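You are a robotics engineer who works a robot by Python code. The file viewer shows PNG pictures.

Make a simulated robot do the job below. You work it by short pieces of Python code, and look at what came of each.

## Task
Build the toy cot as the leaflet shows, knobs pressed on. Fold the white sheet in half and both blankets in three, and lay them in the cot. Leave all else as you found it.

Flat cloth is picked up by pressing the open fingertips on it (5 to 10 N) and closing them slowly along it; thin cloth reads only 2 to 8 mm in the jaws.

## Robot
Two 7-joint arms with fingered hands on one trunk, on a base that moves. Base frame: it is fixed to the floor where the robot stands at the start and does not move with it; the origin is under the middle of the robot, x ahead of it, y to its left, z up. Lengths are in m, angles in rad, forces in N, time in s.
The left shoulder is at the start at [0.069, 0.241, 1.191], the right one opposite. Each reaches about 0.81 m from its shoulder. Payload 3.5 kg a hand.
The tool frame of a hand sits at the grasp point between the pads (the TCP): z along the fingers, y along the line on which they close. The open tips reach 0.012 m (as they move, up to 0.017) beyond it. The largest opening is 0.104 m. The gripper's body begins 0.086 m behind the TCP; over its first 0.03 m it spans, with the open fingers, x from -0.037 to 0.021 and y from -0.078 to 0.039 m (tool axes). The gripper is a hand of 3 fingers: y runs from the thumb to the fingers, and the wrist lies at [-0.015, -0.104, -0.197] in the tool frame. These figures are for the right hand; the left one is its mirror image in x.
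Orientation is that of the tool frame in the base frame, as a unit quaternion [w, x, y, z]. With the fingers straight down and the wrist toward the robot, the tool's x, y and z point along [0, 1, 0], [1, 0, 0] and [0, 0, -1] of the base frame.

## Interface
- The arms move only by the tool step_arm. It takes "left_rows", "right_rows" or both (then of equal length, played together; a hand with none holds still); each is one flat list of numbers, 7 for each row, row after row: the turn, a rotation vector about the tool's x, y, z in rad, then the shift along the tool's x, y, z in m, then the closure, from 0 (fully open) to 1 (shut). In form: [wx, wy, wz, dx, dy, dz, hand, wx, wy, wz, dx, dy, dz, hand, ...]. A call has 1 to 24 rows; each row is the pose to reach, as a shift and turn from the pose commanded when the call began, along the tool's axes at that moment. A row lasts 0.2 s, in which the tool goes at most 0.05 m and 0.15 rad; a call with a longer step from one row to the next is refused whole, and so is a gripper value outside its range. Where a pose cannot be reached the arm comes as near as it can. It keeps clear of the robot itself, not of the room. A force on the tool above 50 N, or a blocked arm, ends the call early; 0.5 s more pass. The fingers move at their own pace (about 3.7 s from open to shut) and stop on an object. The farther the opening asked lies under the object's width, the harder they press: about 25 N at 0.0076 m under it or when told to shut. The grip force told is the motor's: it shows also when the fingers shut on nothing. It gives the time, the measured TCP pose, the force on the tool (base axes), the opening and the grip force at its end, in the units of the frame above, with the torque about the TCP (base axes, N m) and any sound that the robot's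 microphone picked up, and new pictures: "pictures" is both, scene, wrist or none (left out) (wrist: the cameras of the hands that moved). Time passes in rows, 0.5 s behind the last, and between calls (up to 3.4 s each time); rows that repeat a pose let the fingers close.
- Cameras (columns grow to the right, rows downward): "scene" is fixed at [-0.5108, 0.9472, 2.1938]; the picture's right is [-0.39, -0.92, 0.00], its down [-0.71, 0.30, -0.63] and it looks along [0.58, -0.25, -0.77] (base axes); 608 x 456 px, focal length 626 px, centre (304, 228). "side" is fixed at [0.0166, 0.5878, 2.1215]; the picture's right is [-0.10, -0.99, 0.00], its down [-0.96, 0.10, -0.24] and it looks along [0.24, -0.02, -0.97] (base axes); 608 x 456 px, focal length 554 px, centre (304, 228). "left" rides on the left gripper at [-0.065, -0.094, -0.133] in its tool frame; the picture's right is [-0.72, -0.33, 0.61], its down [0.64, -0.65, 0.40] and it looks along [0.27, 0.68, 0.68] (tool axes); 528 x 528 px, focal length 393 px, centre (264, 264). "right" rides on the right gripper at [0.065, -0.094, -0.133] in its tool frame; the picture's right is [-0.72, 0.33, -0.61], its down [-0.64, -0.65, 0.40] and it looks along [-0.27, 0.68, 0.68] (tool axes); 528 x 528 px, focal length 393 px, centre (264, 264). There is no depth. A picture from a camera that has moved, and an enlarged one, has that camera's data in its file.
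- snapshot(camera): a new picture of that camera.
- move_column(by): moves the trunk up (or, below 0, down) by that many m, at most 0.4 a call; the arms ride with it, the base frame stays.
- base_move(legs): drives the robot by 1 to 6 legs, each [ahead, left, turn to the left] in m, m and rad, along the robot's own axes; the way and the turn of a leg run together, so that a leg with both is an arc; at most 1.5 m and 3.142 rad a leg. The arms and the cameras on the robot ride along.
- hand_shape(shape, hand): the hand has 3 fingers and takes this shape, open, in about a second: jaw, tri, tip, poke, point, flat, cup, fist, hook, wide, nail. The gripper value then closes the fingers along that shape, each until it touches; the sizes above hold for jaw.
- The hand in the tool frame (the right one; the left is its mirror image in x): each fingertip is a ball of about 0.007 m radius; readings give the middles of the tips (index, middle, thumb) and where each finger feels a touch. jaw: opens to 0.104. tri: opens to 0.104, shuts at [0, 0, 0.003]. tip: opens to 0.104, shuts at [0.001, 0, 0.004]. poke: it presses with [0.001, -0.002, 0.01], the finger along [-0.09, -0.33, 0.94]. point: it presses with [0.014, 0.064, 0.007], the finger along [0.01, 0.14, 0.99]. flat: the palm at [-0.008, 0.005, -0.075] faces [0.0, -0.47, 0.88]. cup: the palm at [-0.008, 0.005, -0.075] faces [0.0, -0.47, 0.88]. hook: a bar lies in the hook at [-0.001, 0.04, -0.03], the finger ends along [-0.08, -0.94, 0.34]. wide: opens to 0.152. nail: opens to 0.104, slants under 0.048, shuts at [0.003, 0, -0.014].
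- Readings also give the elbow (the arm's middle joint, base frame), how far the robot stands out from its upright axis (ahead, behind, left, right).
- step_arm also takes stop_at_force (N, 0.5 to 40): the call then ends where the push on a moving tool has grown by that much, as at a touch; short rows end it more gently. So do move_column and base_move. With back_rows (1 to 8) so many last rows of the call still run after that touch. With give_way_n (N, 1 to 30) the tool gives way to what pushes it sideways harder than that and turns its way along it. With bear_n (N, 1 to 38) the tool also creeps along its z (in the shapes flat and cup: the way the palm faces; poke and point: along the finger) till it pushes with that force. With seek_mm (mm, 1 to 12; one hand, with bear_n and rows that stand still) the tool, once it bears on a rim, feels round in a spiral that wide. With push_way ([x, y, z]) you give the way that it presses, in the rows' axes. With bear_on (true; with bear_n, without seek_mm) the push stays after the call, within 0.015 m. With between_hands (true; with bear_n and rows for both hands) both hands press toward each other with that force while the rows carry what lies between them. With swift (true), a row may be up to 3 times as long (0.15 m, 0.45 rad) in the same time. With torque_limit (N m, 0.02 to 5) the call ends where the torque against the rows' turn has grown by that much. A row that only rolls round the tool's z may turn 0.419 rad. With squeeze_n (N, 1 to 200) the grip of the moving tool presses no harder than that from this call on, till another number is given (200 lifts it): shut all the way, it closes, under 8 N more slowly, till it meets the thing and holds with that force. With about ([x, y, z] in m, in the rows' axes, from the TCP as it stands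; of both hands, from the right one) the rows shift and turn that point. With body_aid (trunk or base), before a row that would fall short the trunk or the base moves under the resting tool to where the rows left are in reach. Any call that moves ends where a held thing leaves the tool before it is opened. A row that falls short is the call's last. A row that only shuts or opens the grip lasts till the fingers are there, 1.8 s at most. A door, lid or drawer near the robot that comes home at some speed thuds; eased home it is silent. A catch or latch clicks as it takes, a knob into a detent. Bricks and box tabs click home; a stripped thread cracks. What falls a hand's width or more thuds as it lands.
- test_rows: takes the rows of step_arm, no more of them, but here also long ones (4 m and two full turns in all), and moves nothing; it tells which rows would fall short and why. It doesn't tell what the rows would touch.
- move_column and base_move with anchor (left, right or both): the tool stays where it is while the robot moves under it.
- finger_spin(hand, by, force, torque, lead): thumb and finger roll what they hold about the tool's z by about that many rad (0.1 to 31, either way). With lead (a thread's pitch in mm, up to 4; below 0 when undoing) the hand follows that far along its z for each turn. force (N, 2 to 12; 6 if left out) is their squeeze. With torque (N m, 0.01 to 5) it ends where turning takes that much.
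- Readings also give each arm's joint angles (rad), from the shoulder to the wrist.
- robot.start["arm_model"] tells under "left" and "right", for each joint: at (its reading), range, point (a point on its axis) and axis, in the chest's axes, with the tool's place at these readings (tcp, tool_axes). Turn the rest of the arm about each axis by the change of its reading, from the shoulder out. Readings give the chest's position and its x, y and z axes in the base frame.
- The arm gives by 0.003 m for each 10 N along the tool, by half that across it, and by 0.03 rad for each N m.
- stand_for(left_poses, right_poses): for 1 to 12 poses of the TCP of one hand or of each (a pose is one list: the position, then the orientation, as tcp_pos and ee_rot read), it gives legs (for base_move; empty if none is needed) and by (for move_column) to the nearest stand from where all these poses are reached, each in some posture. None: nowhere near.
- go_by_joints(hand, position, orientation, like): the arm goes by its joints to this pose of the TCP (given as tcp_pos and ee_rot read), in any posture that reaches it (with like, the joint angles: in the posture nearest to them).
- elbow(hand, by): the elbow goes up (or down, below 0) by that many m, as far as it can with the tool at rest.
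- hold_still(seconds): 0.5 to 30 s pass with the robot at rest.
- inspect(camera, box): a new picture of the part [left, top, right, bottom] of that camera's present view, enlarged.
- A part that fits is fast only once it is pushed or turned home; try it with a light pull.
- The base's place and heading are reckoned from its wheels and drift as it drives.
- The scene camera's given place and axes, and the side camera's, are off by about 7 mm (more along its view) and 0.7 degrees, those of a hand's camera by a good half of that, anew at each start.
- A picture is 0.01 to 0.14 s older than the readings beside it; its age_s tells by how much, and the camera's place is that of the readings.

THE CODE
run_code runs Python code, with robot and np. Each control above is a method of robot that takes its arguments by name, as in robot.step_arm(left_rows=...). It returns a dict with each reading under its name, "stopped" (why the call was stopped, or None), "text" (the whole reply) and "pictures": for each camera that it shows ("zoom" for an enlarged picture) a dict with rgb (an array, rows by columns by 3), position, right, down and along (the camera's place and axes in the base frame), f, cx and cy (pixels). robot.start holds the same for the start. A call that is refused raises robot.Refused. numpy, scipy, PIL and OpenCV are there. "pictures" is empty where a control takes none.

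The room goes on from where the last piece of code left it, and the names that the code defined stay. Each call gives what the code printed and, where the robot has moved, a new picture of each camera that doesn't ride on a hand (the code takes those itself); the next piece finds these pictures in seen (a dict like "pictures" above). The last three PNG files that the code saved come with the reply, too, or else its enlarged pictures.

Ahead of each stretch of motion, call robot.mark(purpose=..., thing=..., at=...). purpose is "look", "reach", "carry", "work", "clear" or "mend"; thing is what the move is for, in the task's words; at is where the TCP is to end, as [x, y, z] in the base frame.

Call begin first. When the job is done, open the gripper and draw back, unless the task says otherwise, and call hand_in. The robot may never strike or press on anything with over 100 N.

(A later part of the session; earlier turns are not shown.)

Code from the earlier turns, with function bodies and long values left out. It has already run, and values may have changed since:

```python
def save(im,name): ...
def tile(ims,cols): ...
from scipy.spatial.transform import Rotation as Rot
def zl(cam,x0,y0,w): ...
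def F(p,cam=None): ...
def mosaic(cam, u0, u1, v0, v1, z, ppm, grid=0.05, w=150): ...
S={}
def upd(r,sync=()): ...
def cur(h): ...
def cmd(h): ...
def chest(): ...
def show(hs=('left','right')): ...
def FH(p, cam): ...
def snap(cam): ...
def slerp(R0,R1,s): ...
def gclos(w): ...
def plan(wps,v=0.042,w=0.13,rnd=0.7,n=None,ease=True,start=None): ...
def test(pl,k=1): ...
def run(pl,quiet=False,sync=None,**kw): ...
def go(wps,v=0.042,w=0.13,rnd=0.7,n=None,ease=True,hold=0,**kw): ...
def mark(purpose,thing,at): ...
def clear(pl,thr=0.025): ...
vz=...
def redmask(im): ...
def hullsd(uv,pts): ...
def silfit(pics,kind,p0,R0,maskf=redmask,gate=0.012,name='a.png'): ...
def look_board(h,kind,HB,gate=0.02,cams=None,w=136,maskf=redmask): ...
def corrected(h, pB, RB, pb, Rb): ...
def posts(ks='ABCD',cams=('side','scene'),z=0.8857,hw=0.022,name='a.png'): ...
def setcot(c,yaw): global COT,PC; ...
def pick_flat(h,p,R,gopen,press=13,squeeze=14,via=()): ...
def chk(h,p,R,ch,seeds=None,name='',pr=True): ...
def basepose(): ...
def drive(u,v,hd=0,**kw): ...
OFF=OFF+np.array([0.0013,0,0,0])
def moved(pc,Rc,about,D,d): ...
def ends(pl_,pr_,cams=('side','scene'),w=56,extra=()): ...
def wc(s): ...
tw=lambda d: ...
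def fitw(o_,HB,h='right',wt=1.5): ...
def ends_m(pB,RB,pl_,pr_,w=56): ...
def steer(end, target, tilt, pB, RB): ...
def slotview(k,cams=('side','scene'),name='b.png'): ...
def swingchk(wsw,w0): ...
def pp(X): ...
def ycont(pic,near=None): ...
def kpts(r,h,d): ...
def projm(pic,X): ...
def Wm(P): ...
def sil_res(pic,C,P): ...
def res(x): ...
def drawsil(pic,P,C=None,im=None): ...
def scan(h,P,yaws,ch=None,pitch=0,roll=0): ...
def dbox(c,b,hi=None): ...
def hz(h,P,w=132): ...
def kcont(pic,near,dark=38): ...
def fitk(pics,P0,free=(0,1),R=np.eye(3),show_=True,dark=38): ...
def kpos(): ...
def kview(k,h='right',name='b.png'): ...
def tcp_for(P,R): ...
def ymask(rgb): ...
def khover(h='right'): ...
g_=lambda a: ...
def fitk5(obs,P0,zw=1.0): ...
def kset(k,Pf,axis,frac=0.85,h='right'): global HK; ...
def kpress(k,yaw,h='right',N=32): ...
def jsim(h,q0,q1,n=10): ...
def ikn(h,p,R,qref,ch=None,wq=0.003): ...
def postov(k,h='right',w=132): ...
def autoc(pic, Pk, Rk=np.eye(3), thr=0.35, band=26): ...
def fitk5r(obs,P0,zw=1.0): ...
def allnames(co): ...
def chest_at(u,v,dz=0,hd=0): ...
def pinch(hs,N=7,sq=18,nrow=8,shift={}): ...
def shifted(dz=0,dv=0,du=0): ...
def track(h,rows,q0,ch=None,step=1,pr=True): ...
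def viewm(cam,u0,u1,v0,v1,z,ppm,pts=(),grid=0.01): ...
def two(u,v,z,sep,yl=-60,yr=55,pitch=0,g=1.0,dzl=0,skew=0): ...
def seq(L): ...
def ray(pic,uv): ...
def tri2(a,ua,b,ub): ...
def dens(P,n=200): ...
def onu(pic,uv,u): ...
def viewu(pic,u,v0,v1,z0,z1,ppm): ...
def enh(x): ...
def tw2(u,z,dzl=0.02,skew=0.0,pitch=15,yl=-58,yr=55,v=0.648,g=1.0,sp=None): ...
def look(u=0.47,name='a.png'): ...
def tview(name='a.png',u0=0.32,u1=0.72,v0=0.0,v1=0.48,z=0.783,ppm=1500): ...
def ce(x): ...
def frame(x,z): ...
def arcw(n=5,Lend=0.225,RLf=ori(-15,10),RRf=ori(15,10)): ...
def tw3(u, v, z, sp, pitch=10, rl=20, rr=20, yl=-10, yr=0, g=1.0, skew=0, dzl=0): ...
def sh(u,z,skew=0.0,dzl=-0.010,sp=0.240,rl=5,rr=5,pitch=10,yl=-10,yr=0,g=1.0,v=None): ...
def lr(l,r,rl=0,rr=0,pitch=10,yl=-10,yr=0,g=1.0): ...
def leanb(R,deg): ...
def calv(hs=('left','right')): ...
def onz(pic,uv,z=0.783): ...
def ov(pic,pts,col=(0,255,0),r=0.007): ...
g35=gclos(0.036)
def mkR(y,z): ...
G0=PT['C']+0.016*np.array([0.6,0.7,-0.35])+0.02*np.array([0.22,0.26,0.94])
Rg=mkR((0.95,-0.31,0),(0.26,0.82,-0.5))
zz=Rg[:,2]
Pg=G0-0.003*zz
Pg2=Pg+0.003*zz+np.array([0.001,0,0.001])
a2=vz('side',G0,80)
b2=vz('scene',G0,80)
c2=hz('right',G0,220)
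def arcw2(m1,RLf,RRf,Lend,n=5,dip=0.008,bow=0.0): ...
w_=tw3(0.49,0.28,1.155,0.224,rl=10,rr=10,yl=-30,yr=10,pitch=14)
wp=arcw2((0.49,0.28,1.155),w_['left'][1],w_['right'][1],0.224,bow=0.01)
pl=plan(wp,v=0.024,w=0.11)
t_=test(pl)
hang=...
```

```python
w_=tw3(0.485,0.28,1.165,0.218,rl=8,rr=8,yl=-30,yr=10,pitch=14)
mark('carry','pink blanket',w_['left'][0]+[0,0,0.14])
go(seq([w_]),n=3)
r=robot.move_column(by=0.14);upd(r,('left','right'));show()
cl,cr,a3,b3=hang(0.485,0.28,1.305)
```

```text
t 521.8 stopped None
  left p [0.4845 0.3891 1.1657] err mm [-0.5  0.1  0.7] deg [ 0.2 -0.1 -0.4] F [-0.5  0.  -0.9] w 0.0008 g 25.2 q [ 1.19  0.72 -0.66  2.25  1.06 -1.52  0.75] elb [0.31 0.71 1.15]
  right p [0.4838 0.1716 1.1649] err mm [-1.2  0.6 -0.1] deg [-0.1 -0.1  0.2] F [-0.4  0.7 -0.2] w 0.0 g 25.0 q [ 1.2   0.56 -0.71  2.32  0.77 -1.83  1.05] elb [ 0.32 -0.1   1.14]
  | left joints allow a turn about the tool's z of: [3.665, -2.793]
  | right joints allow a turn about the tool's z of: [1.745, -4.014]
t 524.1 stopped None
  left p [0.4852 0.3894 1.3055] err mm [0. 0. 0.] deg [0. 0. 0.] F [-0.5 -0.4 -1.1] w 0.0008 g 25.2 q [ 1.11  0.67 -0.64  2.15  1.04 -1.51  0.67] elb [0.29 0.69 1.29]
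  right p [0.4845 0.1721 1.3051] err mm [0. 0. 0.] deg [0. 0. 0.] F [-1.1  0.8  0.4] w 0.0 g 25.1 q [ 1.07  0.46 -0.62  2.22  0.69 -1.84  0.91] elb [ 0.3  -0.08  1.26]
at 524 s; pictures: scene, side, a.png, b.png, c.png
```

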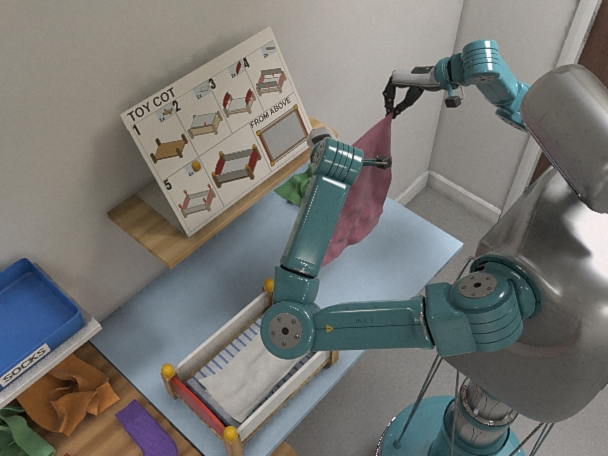

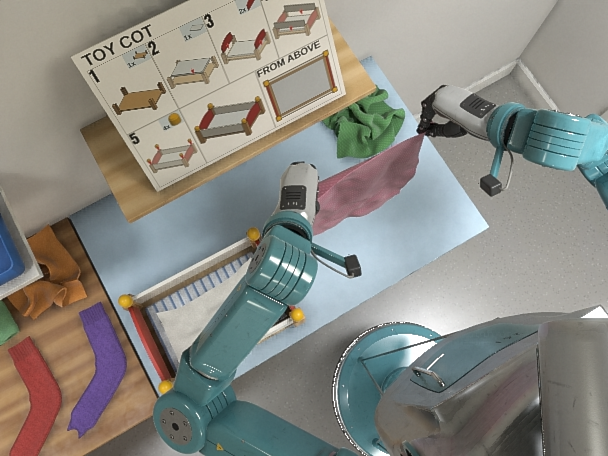

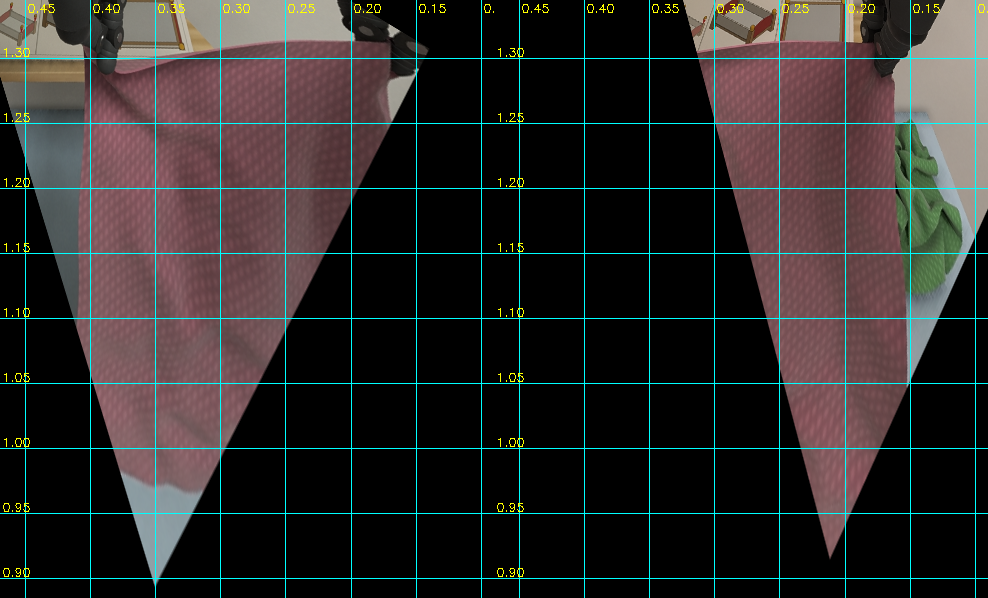

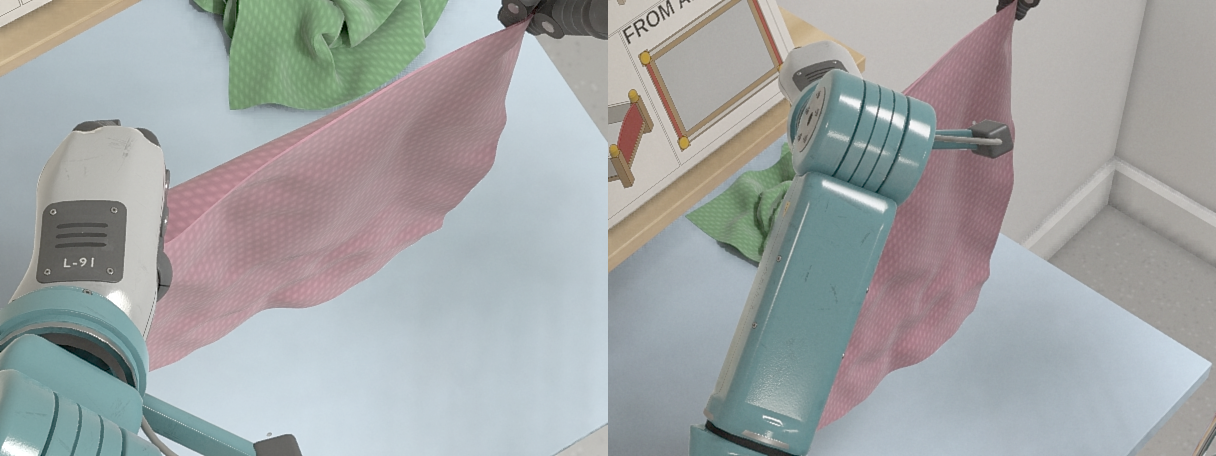

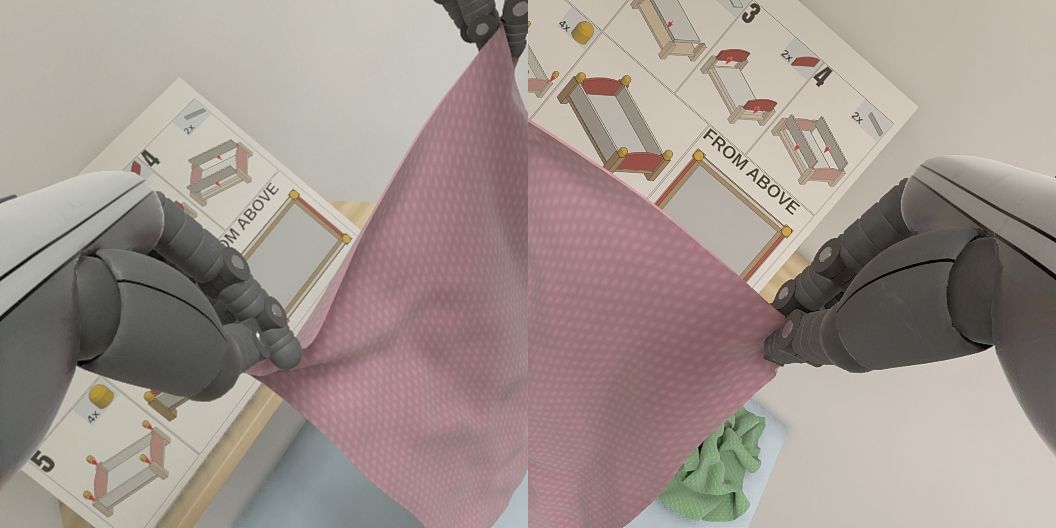

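```python
print(tri2(a3,(441,227),b3,(974-608,310)),tri2(a3,(305,307),b3,(915-608,363)),tri2(a3,(268,308),b3,(888-608,372)))
a4=vz('side',(0.48,0.22,0.98),100);b4=vz('scene',(0.48,0.22,0.98),100)
save(tile([g_(a4['rgb']),g_(b4['rgb'])],2),'a.png')
```

```text
(array([0.4975, 0.14  , 0.8935]), np.float64(0.01062242457838385)) (array([0.4846, 0.2584, 0.9346]), np.float64(0.0013988143583065372)) (array([0.4982, 0.2792, 0.9291]), np.float64(0.003067318380047966))
at 525 s; pictures: a.png
```

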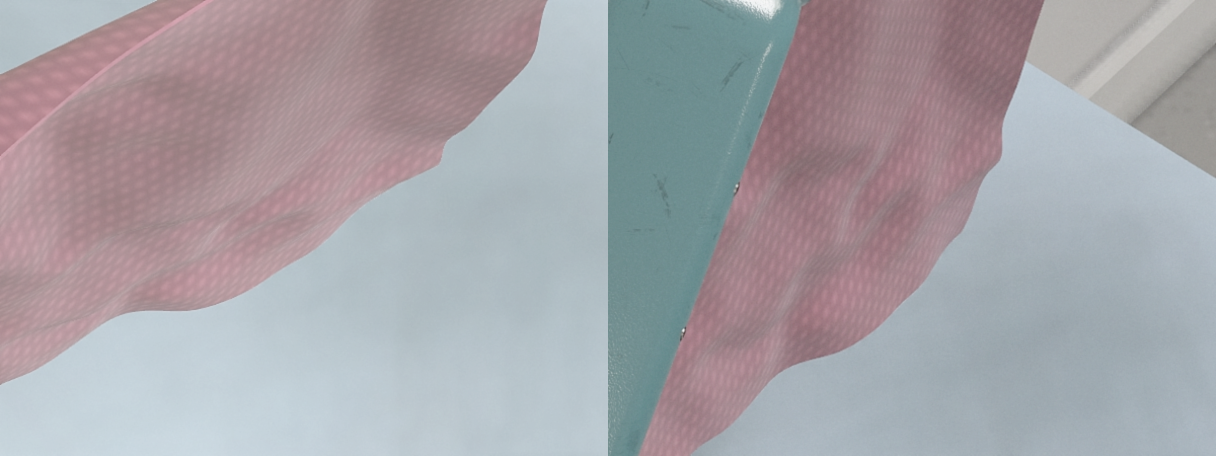

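```python
print(tri2(a4,(440,163),b4,(1001-608,158)),tri2(a4,(440,163),b4,(962-608,232)),tri2(a4,(355,213),b4,(945-608,250)),tri2(a4,(205,309),b4,(850-608,345)),tri2(a4,(122,315),b4,(778-608,373)))
print(chest(),S['trunk travel left (down, up)'],basepose())
```

```text
(array([0.4777, 0.1651, 0.9814]), np.float64(0.00018584452572107757)) (array([0.5   , 0.1398, 0.8912]), np.float64(0.012966924413360347)) (array([0.4855, 0.1877, 0.935 ]), np.float64(0.0008595906195073417)) (array([0.4822, 0.2558, 0.9368]), np.float64(1.8424740909486766e-05)) (array([0.4978, 0.2822, 0.9294]), np.float64(0.0016844089662579672))
(array([0.0375, 0.2841, 1.3858]), array([[ 0.9995,  0.0143,  0.0289],
       [-0.0142,  0.9999, -0.0004],
       [-0.0289,  0.    ,  0.9996]])) [-0.481, 0.273] (array([0.028, 0.287]), np.float64(-1.0378962970610692))
at 525 s; pictures: none, as the robot has not moved
```

```python
def bl(u,z,skew=0.0,dzl=0.0,sp=0.218,rl=8,rr=8,pitch=12,yl=-30,yr=10,g=1.0,v=0.640):
    return tw3(u,v,z,sp,pitch=pitch,rl=rl,rr=rr,yl=yl,yr=yr,g=g,skew=skew-0.0031,dzl=dzl)
Lw=[bl(0.50,1.29),bl(0.545,1.24),bl(0.50,1.2),bl(0.405,1.107),bl(0.53,0.981),bl(0.47,0.94),bl(0.425,0.878,rl=0,rr=0)]
bp,hd=basepose()
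for bu in (-0.04,):
    c,C=chest();Rzz=Rot.from_euler('z',-np.radians(hd)).as_matrix()
    ch=(c+[bu-bp[0],0.645-bp[1],0],Rzz@C)
    for h in ('left','right'):
        print(h);track(h,[w_[h] for w_ in Lw],S[h+'_joint angles'],ch)
```

```text
left
0 [0.503 0.749 1.29 ] e 0.0001 [ 1.18  0.53 -0.71  1.75  1.02 -1.39  0.42] elb [0.24 1.02 1.3 ] m 0.62 6
1 [0.548 0.749 1.24 ] e 0.0 [ 1.14  0.48 -0.75  1.54  0.99 -1.24  0.28] elb [0.25 1.   1.28] m 0.77 6
2 [0.503 0.749 1.2  ] e 0.0001 [ 0.98  0.57 -0.76  1.77  0.92 -1.21  0.39] elb [0.22 1.03 1.25] m 0.74 4
3 [0.408 0.749 1.107] e 0.0001 [ 0.62  0.72 -0.78  2.12  0.67 -1.1   0.56] elb [0.14 1.07 1.2 ] m 0.4 4
4 [0.533 0.749 0.981] e 0.0003 [ 0.73  0.43 -0.88  1.28  0.85 -0.67  0.08] elb [0.19 0.99 1.18] m 0.83 2
5 [0.473 0.749 0.94 ] e 0.0001 [ 0.53  0.49 -0.85  1.45  0.69 -0.63  0.19] elb [0.14 1.01 1.15] m 0.89 2
6 [0.428 0.749 0.878] e 0.0001 [ 0.32  0.42 -0.79  1.47  0.32 -0.56  0.24] elb [0.09 0.99 1.12] m 0.82 2
right
0 [0.497 0.531 1.29 ] e 0.0001 [ 1.1   0.43 -0.65  1.9   0.66 -1.65  0.75] elb [0.25 0.29 1.27] m 0.36 6
1 [0.542 0.531 1.24 ] e 0.0 [ 1.05  0.41 -0.69  1.72  0.6  -1.45  0.67] elb [0.24 0.3  1.26] m 0.56 6
2 [0.497 0.531 1.2  ] e 0.0 [ 0.89  0.48 -0.71  1.93  0.53 -1.46  0.76] elb [0.22 0.28 1.22] m 0.55 6
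3 [0.402 0.531 1.107] e 0.0001 [ 0.54  0.61 -0.78  2.24  0.29 -1.39  0.92] elb [0.14 0.24 1.17] m 0.28 4
4 [0.527 0.531 0.981] e 0.0001 [ 0.63  0.41 -0.86  1.46  0.28 -0.83  0.76] elb [0.17 0.3  1.16] m 0.81 2
5 [0.467 0.531 0.94 ] e 0.0001 [ 0.44  0.46 -0.85  1.6   0.11 -0.81  0.85] elb [0.12 0.29 1.14] m 0.86 2
6 [0.422 0.531 0.878] e 0.0001 [ 0.29  0.4  -0.88  1.55 -0.2  -0.8   0.93] elb [0.08 0.31 1.11] m 0.8 2
at 525 s; pictures: none, as the robot has not moved
```

```python
mark('carry','pink blanket',(0.42,0.75,1.305))
drive(-0.04,0.645)
calv()
pL_=FH(snap('left'),'left');pR_=FH(snap('right'),'right')
save(np.hstack([pL_['rgb'],pR_['rgb']]),'b.png')
```

```text
t 527.9 stopped None
  left p [0.411  0.7613 1.306 ] err mm [0. 0. 0.] deg [0. 0. 0.] F [-0.6 -1.  -0.3] w 0.0008 g 25.5 q [ 1.11  0.67 -0.65  2.15  1.04 -1.51  0.67] elb [0.21 1.06 1.29]
  right p [0.4148 0.5444 1.3051] err mm [0. 0. 0.] deg [0. 0. 0.] F [-0.2  0.1  0.2] w 0.0 g 24.6 q [ 1.07  0.47 -0.62  2.22  0.69 -1.84  0.91] elb [0.24 0.29 1.26]
(array([-0.0447,  0.6488]), np.float64(0.1653150727136584))
at 529 s; pictures: scene, side, a.png, b.png
```

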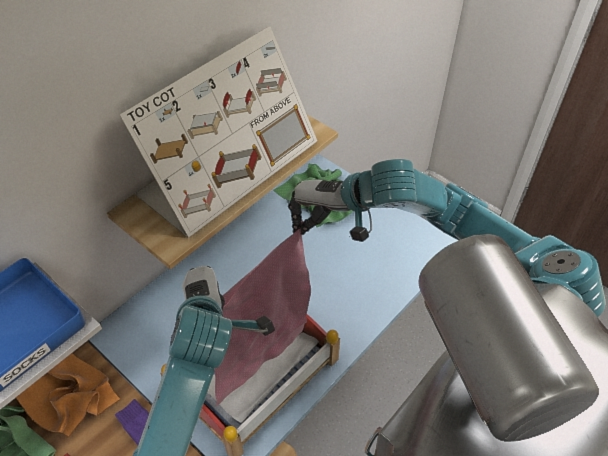

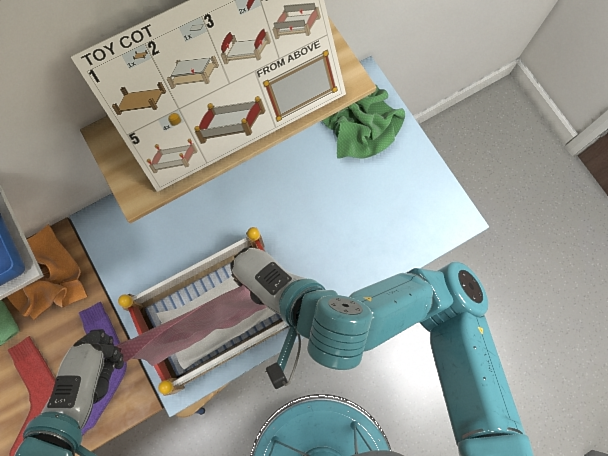

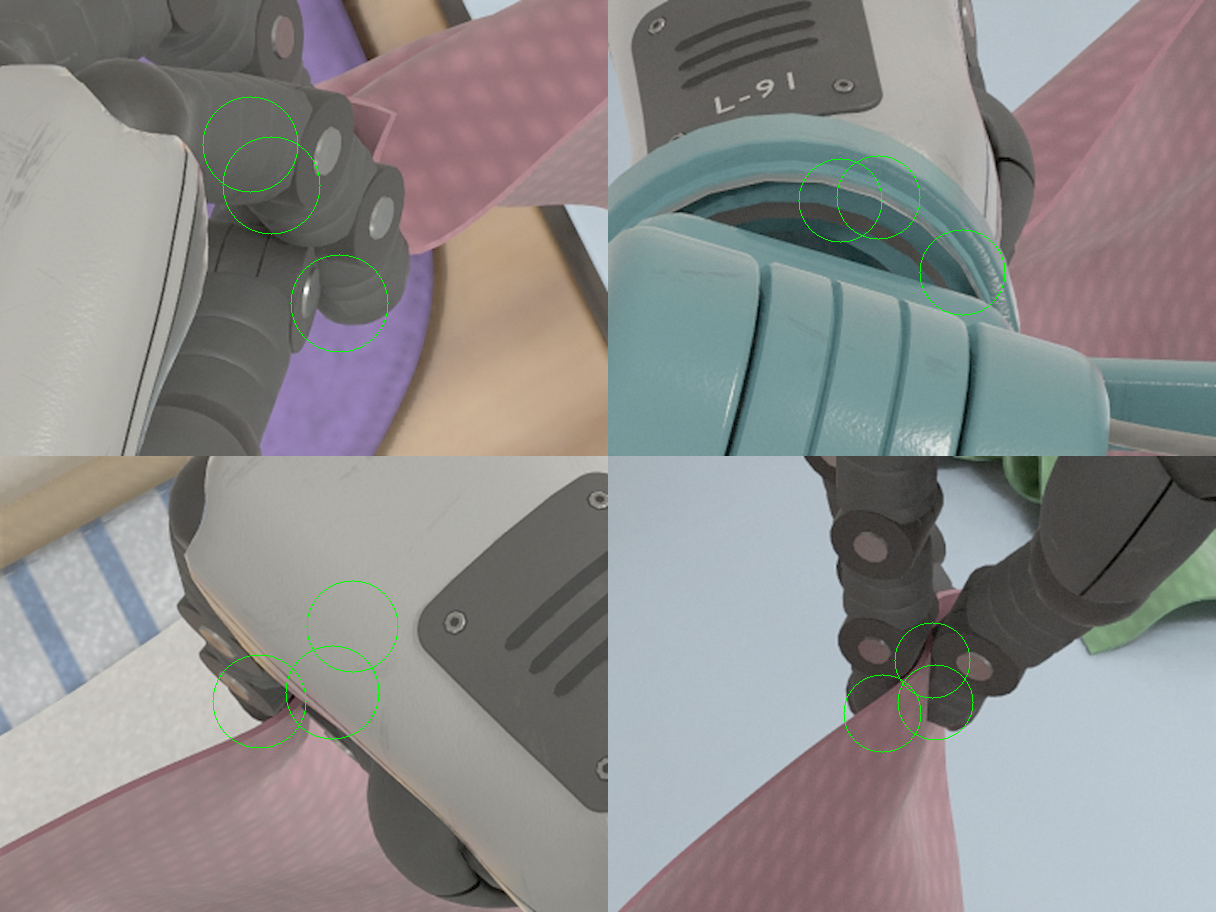

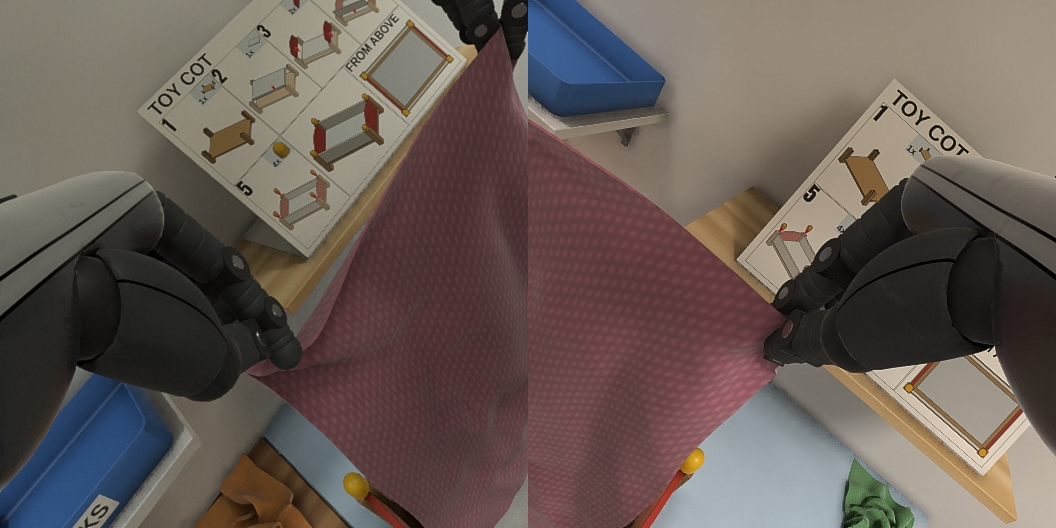

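```python
OFF[:2]+=np.array([-0.0024,0.0034]);upd(S,('left','right'))
print(cur('left')[0],cur('right')[0])
a=mosaic('side',0.33,0.58,0.47,0.85,0.935,1800,grid=0.05,w=150);b=mosaic('scene',0.33,0.58,0.47,0.85,0.935,1800,grid=0.05,w=150)
save(np.hstack([g_(np.array(a)),g_(np.array(b))]),'a.png')
```

```text
[0.4134 0.7579 1.306 ] [0.4172 0.541  1.3051]
at 530 s; pictures: a.png
```

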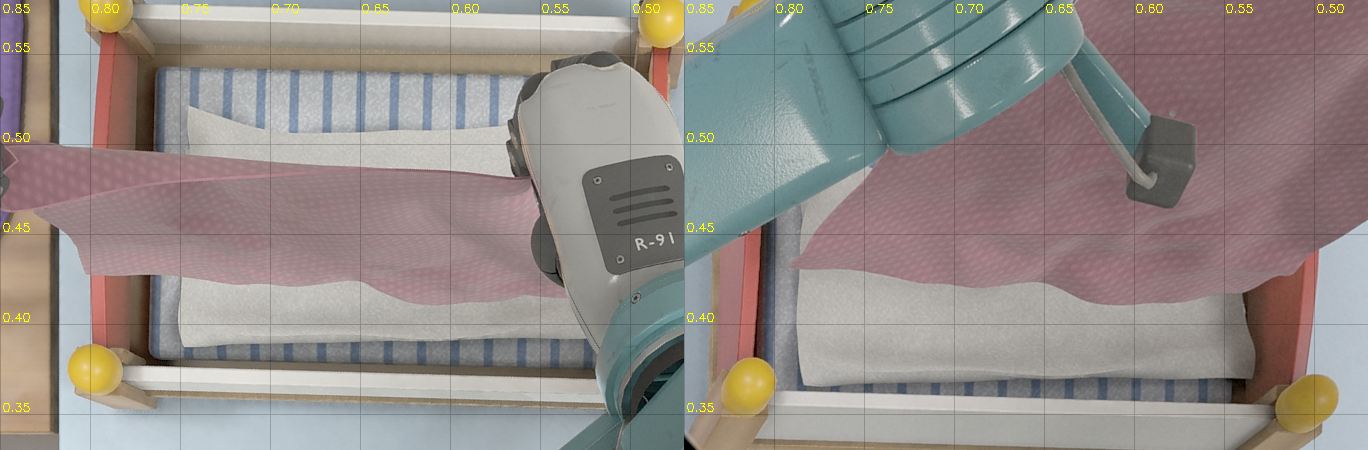

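```python
aE=vz('side',(0.43,0.78,0.95),80);bE=vz('scene',(0.43,0.78,0.95),80)
aF=vz('side',(0.43,0.55,0.94),80);bF=vz('scene',(0.43,0.55,0.94),80)
save(tile([g_(aE['rgb']),g_(bE['rgb']),g_(aF['rgb']),g_(bF['rgb'])],2),'a.png')
```

```text
at 530 s; pictures: a.png
```

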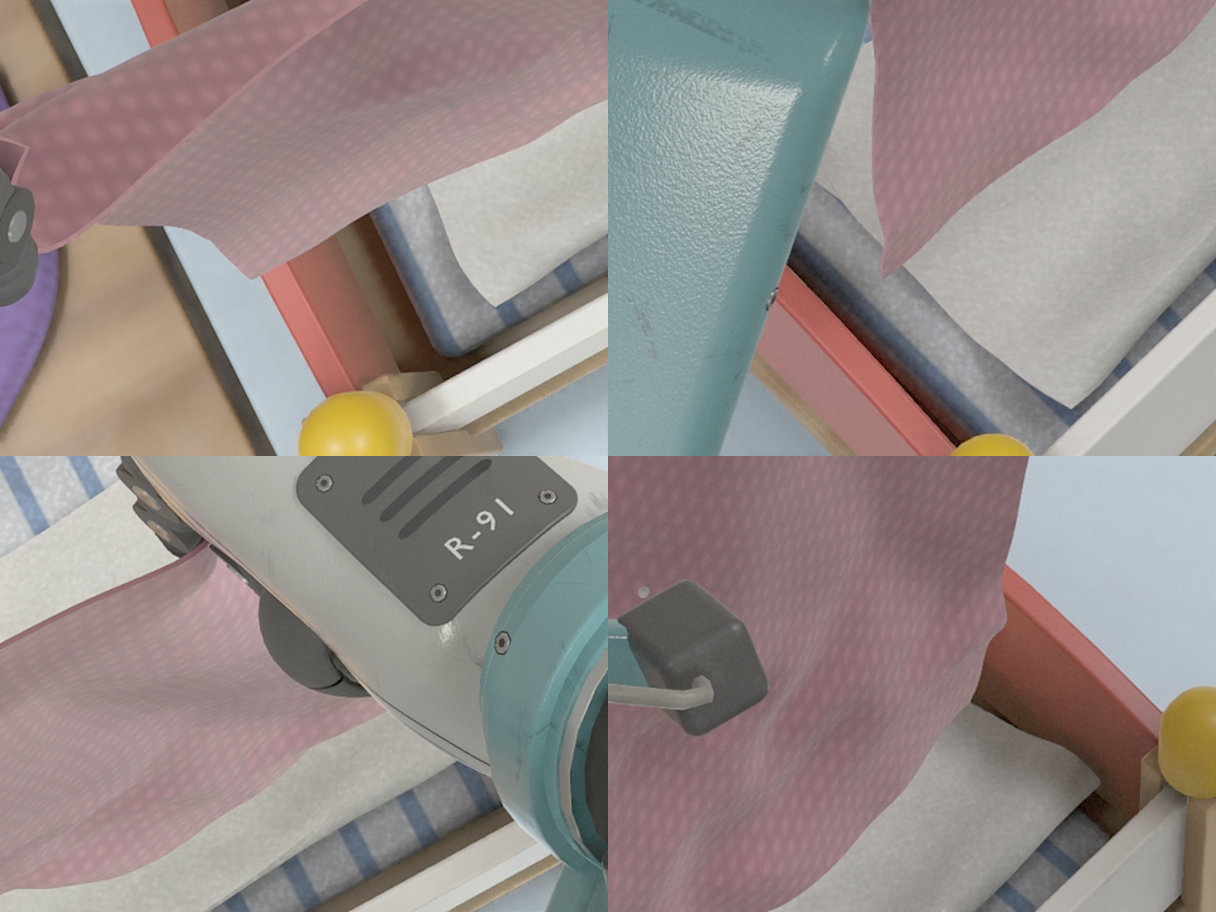

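```python
print('E',tri2(aE,(253,279),bE,(884-608,278)))
print('mid',tri2(aF,(303,750-456),bF,(945-608,727-456)))
for z in (0.92,0.93,0.94):print(onz(bF,(972-608,702-456),z))
cl=FH(zl('left',0,0,528),'left');cr=FH(zl('right',0,0,528),'right')
u=0.415;A=viewu(cl,u,0.46,0.84,0.9,1.34,1300);B=viewu(cr,u,0.46,0.84,0.9,1.34,1300)
C_=viewu(F(snap('scene')),0.42,0.46,0.84,0.9,1.34,1300)
save(tile([g_(A),g_(B),g_(C_)],3),'a.png')
```

```text
E (array([0.424 , 0.7968, 0.9555]), np.float64(0.0016838929418520594))
mid (array([0.4128, 0.5588, 0.9505]), np.float64(0.003952148850418332))
[0.4226 0.5334 0.92  ]
[0.4187 0.5377 0.93  ]
[0.4148 0.5419 0.94  ]
at 530 s; pictures: a.png
```

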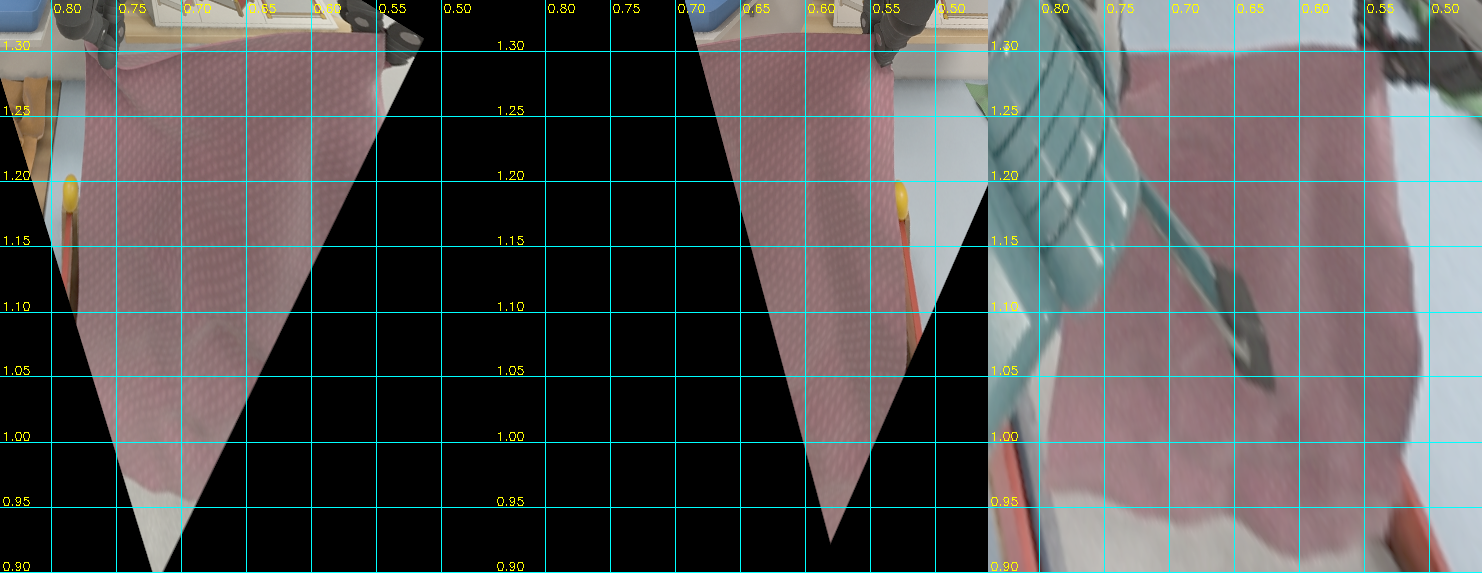

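```python
W0=bl(0.48,1.302,dzl=-0.01,v=0.644);W1=bl(0.535,1.285,dzl=-0.019,v=0.640)
pl=plan(seq([W0,W1]),v=0.014,w=0.08);print(len(pl['left']));t_=test(pl);clear(pl,0.03)
mark('carry','pink blanket',W1['left'][0])
run(pl)
def cotv(z,name='a.png',u0=0.34,u1=0.63):
    a=mosaic('side',u0,u1,0.46,0.84,z,1800,grid=0.05,w=150);b=mosaic('scene',u0,u1,0.46,0.84,z,1800,grid=0.05,w=150)
    save(np.hstack([g_(np.array(a)),g_(np.array(b))]),name)
cotv(0.915)
```

```text
11
test: every row is in reach
left fingertips at the last pose, as now bent (base frame): [[0.157, 0.906, 1.267], [0.18, 0.919, 1.262], [0.174, 0.914, 1.27]]
right fingertips at the last pose, as now bent (base frame): [[0.25, 0.717, 1.283], [0.26, 0.703, 1.279], [0.25, 0.707, 1.28]]
rows 11 close: {}
t 532.6 stopped None
  left p [0.5377 0.7495 1.2656] err mm [-0.4  0.5 -0.4] deg [-0.1 -0.1  0.2] F [-0.2 -0.8 -0.9] w 0.0008 g 24.9 q [ 1.17  0.48 -0.74  1.58  1.   -1.29  0.32] elb [0.25 1.01 1.29]
  right p [0.5316 0.5313 1.2851] err mm [-0.3  0.3  0.1] deg [-0.  -0.1 -0.1] F [-1.1  0.9  0.2] w 0.0 g 24.6 q [ 1.16  0.43 -0.7   1.74  0.68 -1.53  0.71] elb [0.25 0.3  1.28]
  | left joints allow a turn about the tool's z of: [1.396, -2.269]
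  | right joints allow a turn about the tool's z of: [2.094, -1.92]
at 533 s; pictures: scene, side, a.png
```

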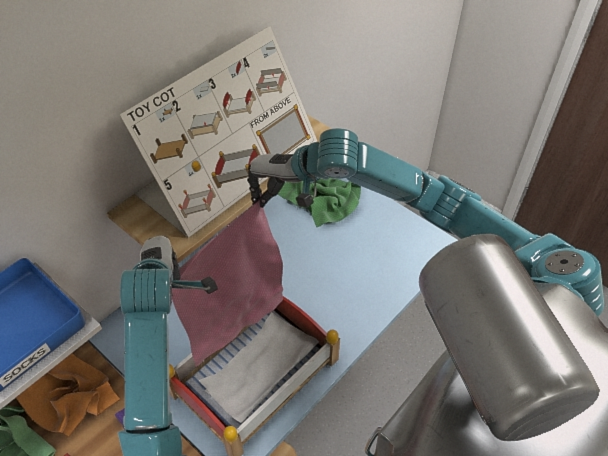

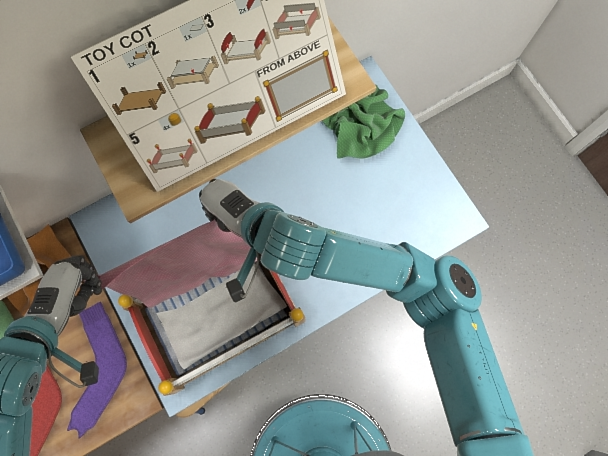

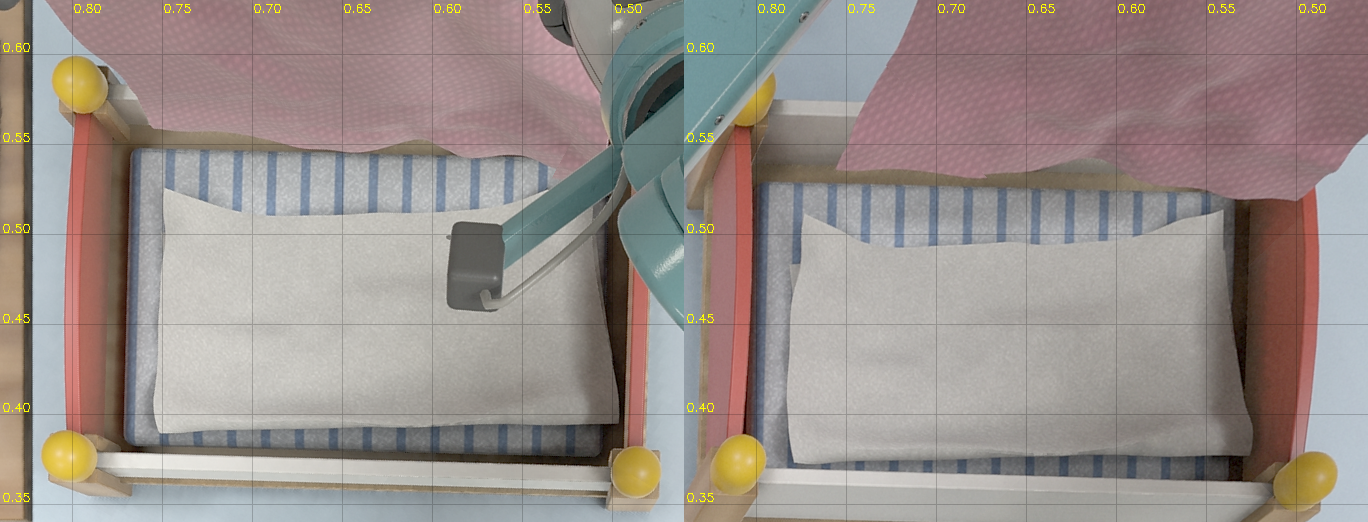

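```python
robot.hold_still(seconds=3)
cotv(0.915)
```

```text
at 538 s; pictures: scene, side, a.png
```

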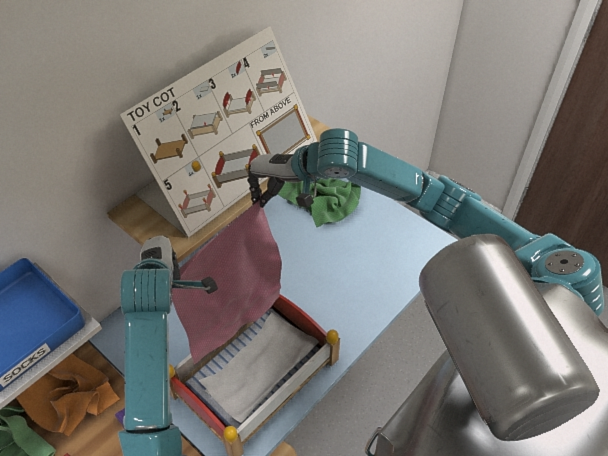

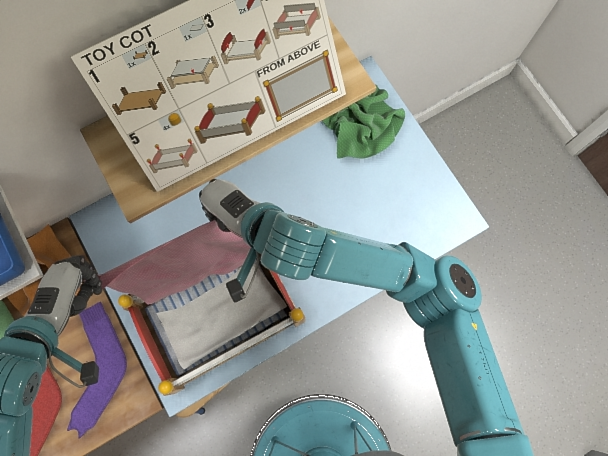

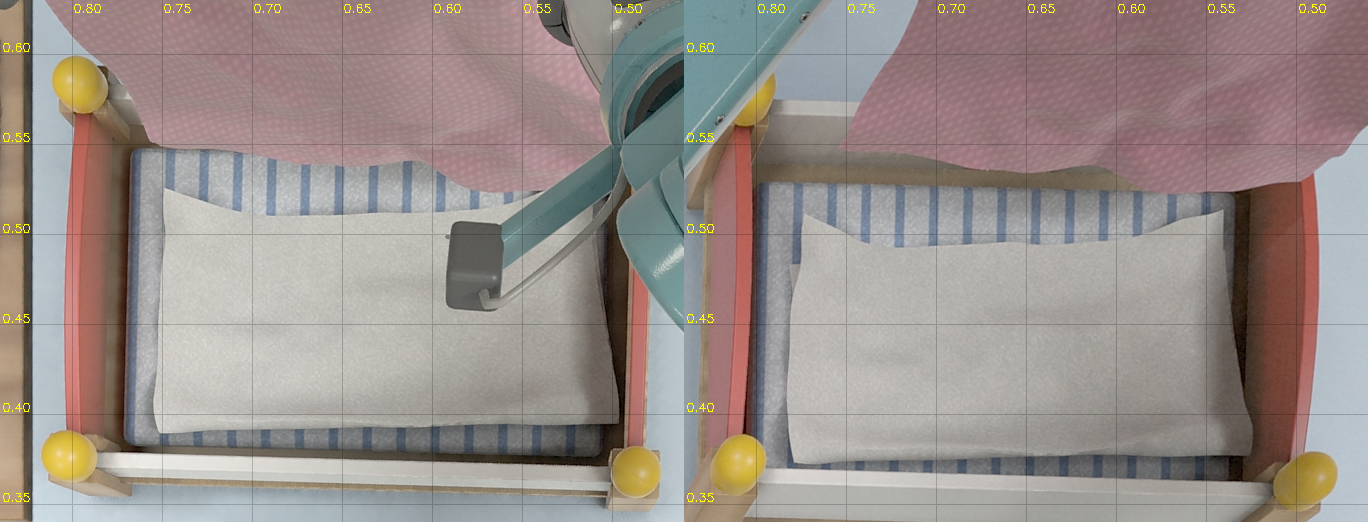

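```python
k=dict(dzl=-0.012,v=0.644)
L1=[bl(0.543,1.245,skew=0.003,**k),bl(0.546,1.215,skew=0.004,**k),bl(0.541,1.203,skew=0.004,**k),bl(0.505,1.193,skew=0.003,**k),
    bl(0.467,1.169,skew=0.001,**k),bl(0.433,1.135,**k),bl(0.41,1.097,**k)]
pl=plan(seq(L1),v=0.014,w=0.08);print(len(pl['left']));t_=test(pl);clear(pl,0.03)
if t_.startswith('every'):
    mark('work','pink blanket',L1[-1]['left'][0])
    run(pl)
    pL_,pR_=look()
```

```text
21
test: every row is in reach
left fingertips at the last pose, as now bent (base frame): [[0.042, 0.858, 1.087], [0.064, 0.871, 1.081], [0.058, 0.866, 1.089]]
right fingertips at the last pose, as now bent (base frame): [[0.135, 0.669, 1.095], [0.145, 0.655, 1.091], [0.134, 0.659, 1.092]]
rows 21 close: {}
t 542.7 stopped None
  left p [0.4125 0.7533 1.0853] err mm [-0.6  0.3  0.3] deg [-0.1 -0.2  0.2] F [ 0.2 -0.6 -0.9] w 0.0008 g 24.5 q [ 0.58  0.7  -0.78  2.06  0.64 -1.04  0.53] elb [0.13 1.07 1.19]
  right p [0.4067 0.5356 1.097 ] err mm [-0.2  0.6  0. ] deg [-0.  -0.1 -0.1] F [-0.2  0.8  0.5] w 0.0 g 25.3 q [ 0.57  0.64 -0.84  2.2   0.28 -1.34  0.96] elb [0.14 0.24 1.18]
  | left joints allow a turn about the tool's z of: [3.491, -1.396]
  | right joints allow a turn about the tool's z of: [0.873, -4.014]
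at 543 s; pictures: scene, side, b.png, a.png
```

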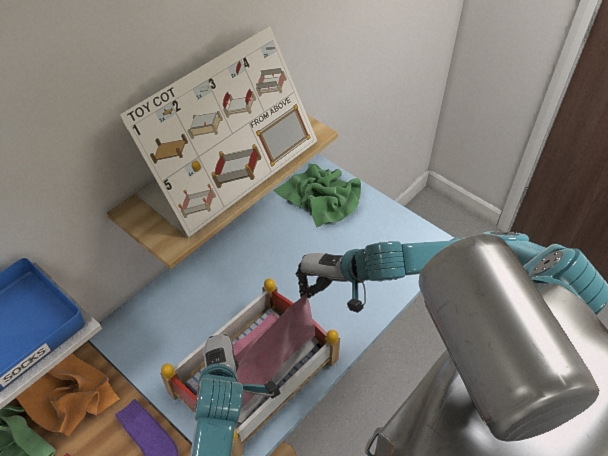

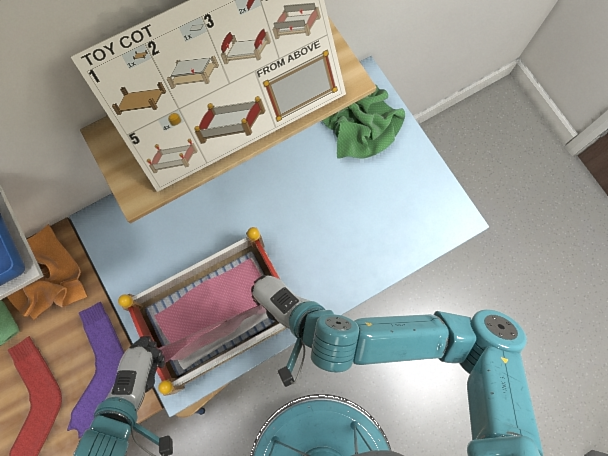

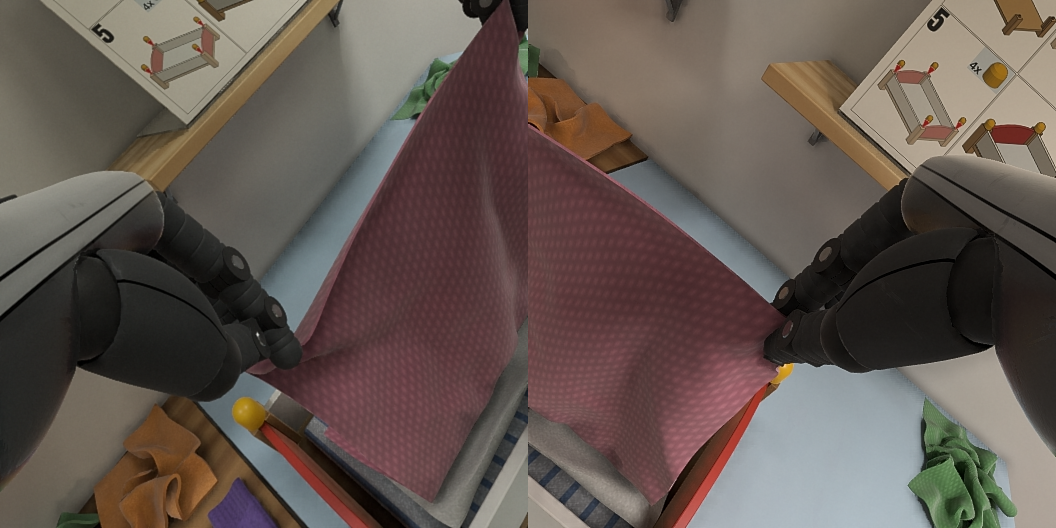

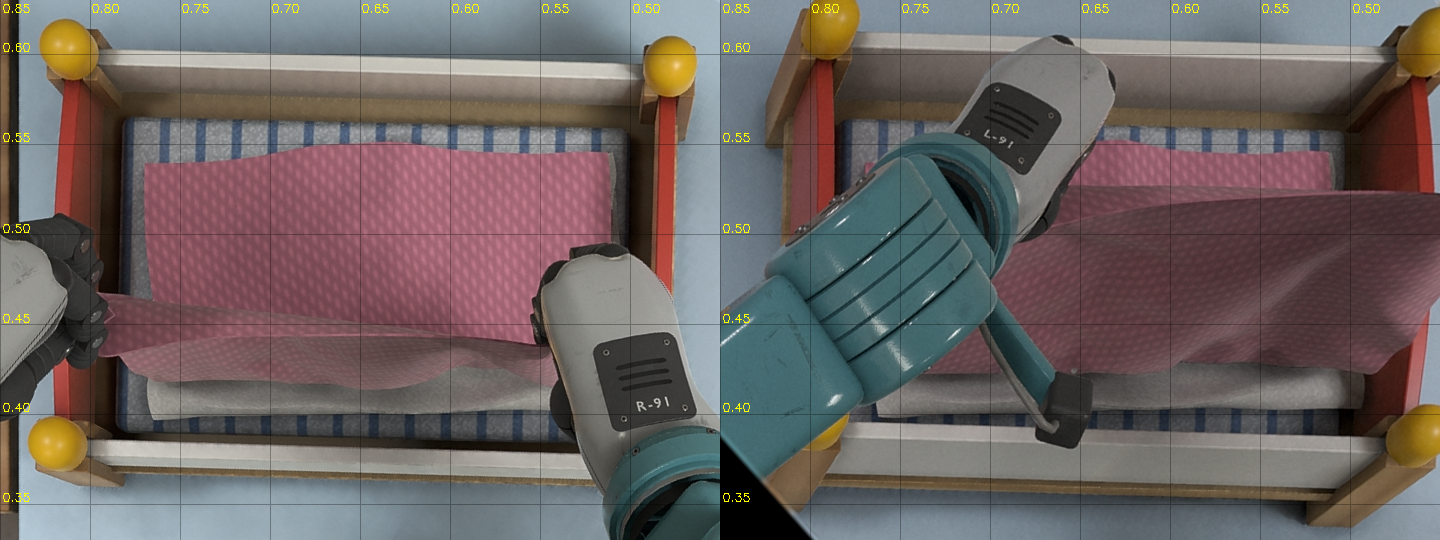

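```python
k=dict(dzl=-0.011,v=0.643)
L2=[bl(0.45,1.079,**k),bl(0.495,1.041,**k),bl(0.526,1.005,pitch=10,**k),bl(0.545,0.979,pitch=8,**k)]
pl=plan(seq(L2),v=0.014,w=0.08);print(len(pl['left']));t_=test(pl);clear(pl,0.03)
if t_.startswith('every'):
    mark('work','pink blanket',L2[-1]['left'][0])
    run(pl)
    pL_,pR_=look()
```

```text
15
test: every row is in reach
left fingertips at the last pose, as now bent (base frame): [[0.165, 0.913, 0.97], [0.187, 0.926, 0.963], [0.182, 0.92, 0.971]]
right fingertips at the last pose, as now bent (base frame): [[0.258, 0.724, 0.976], [0.268, 0.71, 0.973], [0.258, 0.714, 0.975]]
rows 15 close: {}
t 546.8 stopped None
  left p [0.5482 0.7522 0.9682] err mm [0.1 0.2 0.2] deg [-0.   0.1 -0. ] F [-0.7 -0.9 -0.8] w 0.0008 g 25.0 q [ 0.82  0.35 -0.91  1.08  0.96 -0.69 -0.04] elb [0.21 0.97 1.19]
  right p [0.5423 0.5346 0.9794] err mm [0.4 0.6 0.4] deg [ 0.2 -0.1 -0.1] F [-0.6  0.4  0.3] w 0.0 g 24.9 q [ 0.74  0.39 -0.92  1.32  0.41 -0.83  0.7 ] elb [0.19 0.31 1.18]
  | left joints allow a turn about the tool's z of: [0.524, -1.745]
  | right joints allow a turn about the tool's z of: [1.571, -0.524]
at 547 s; pictures: scene, side, b.png, a.png
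```

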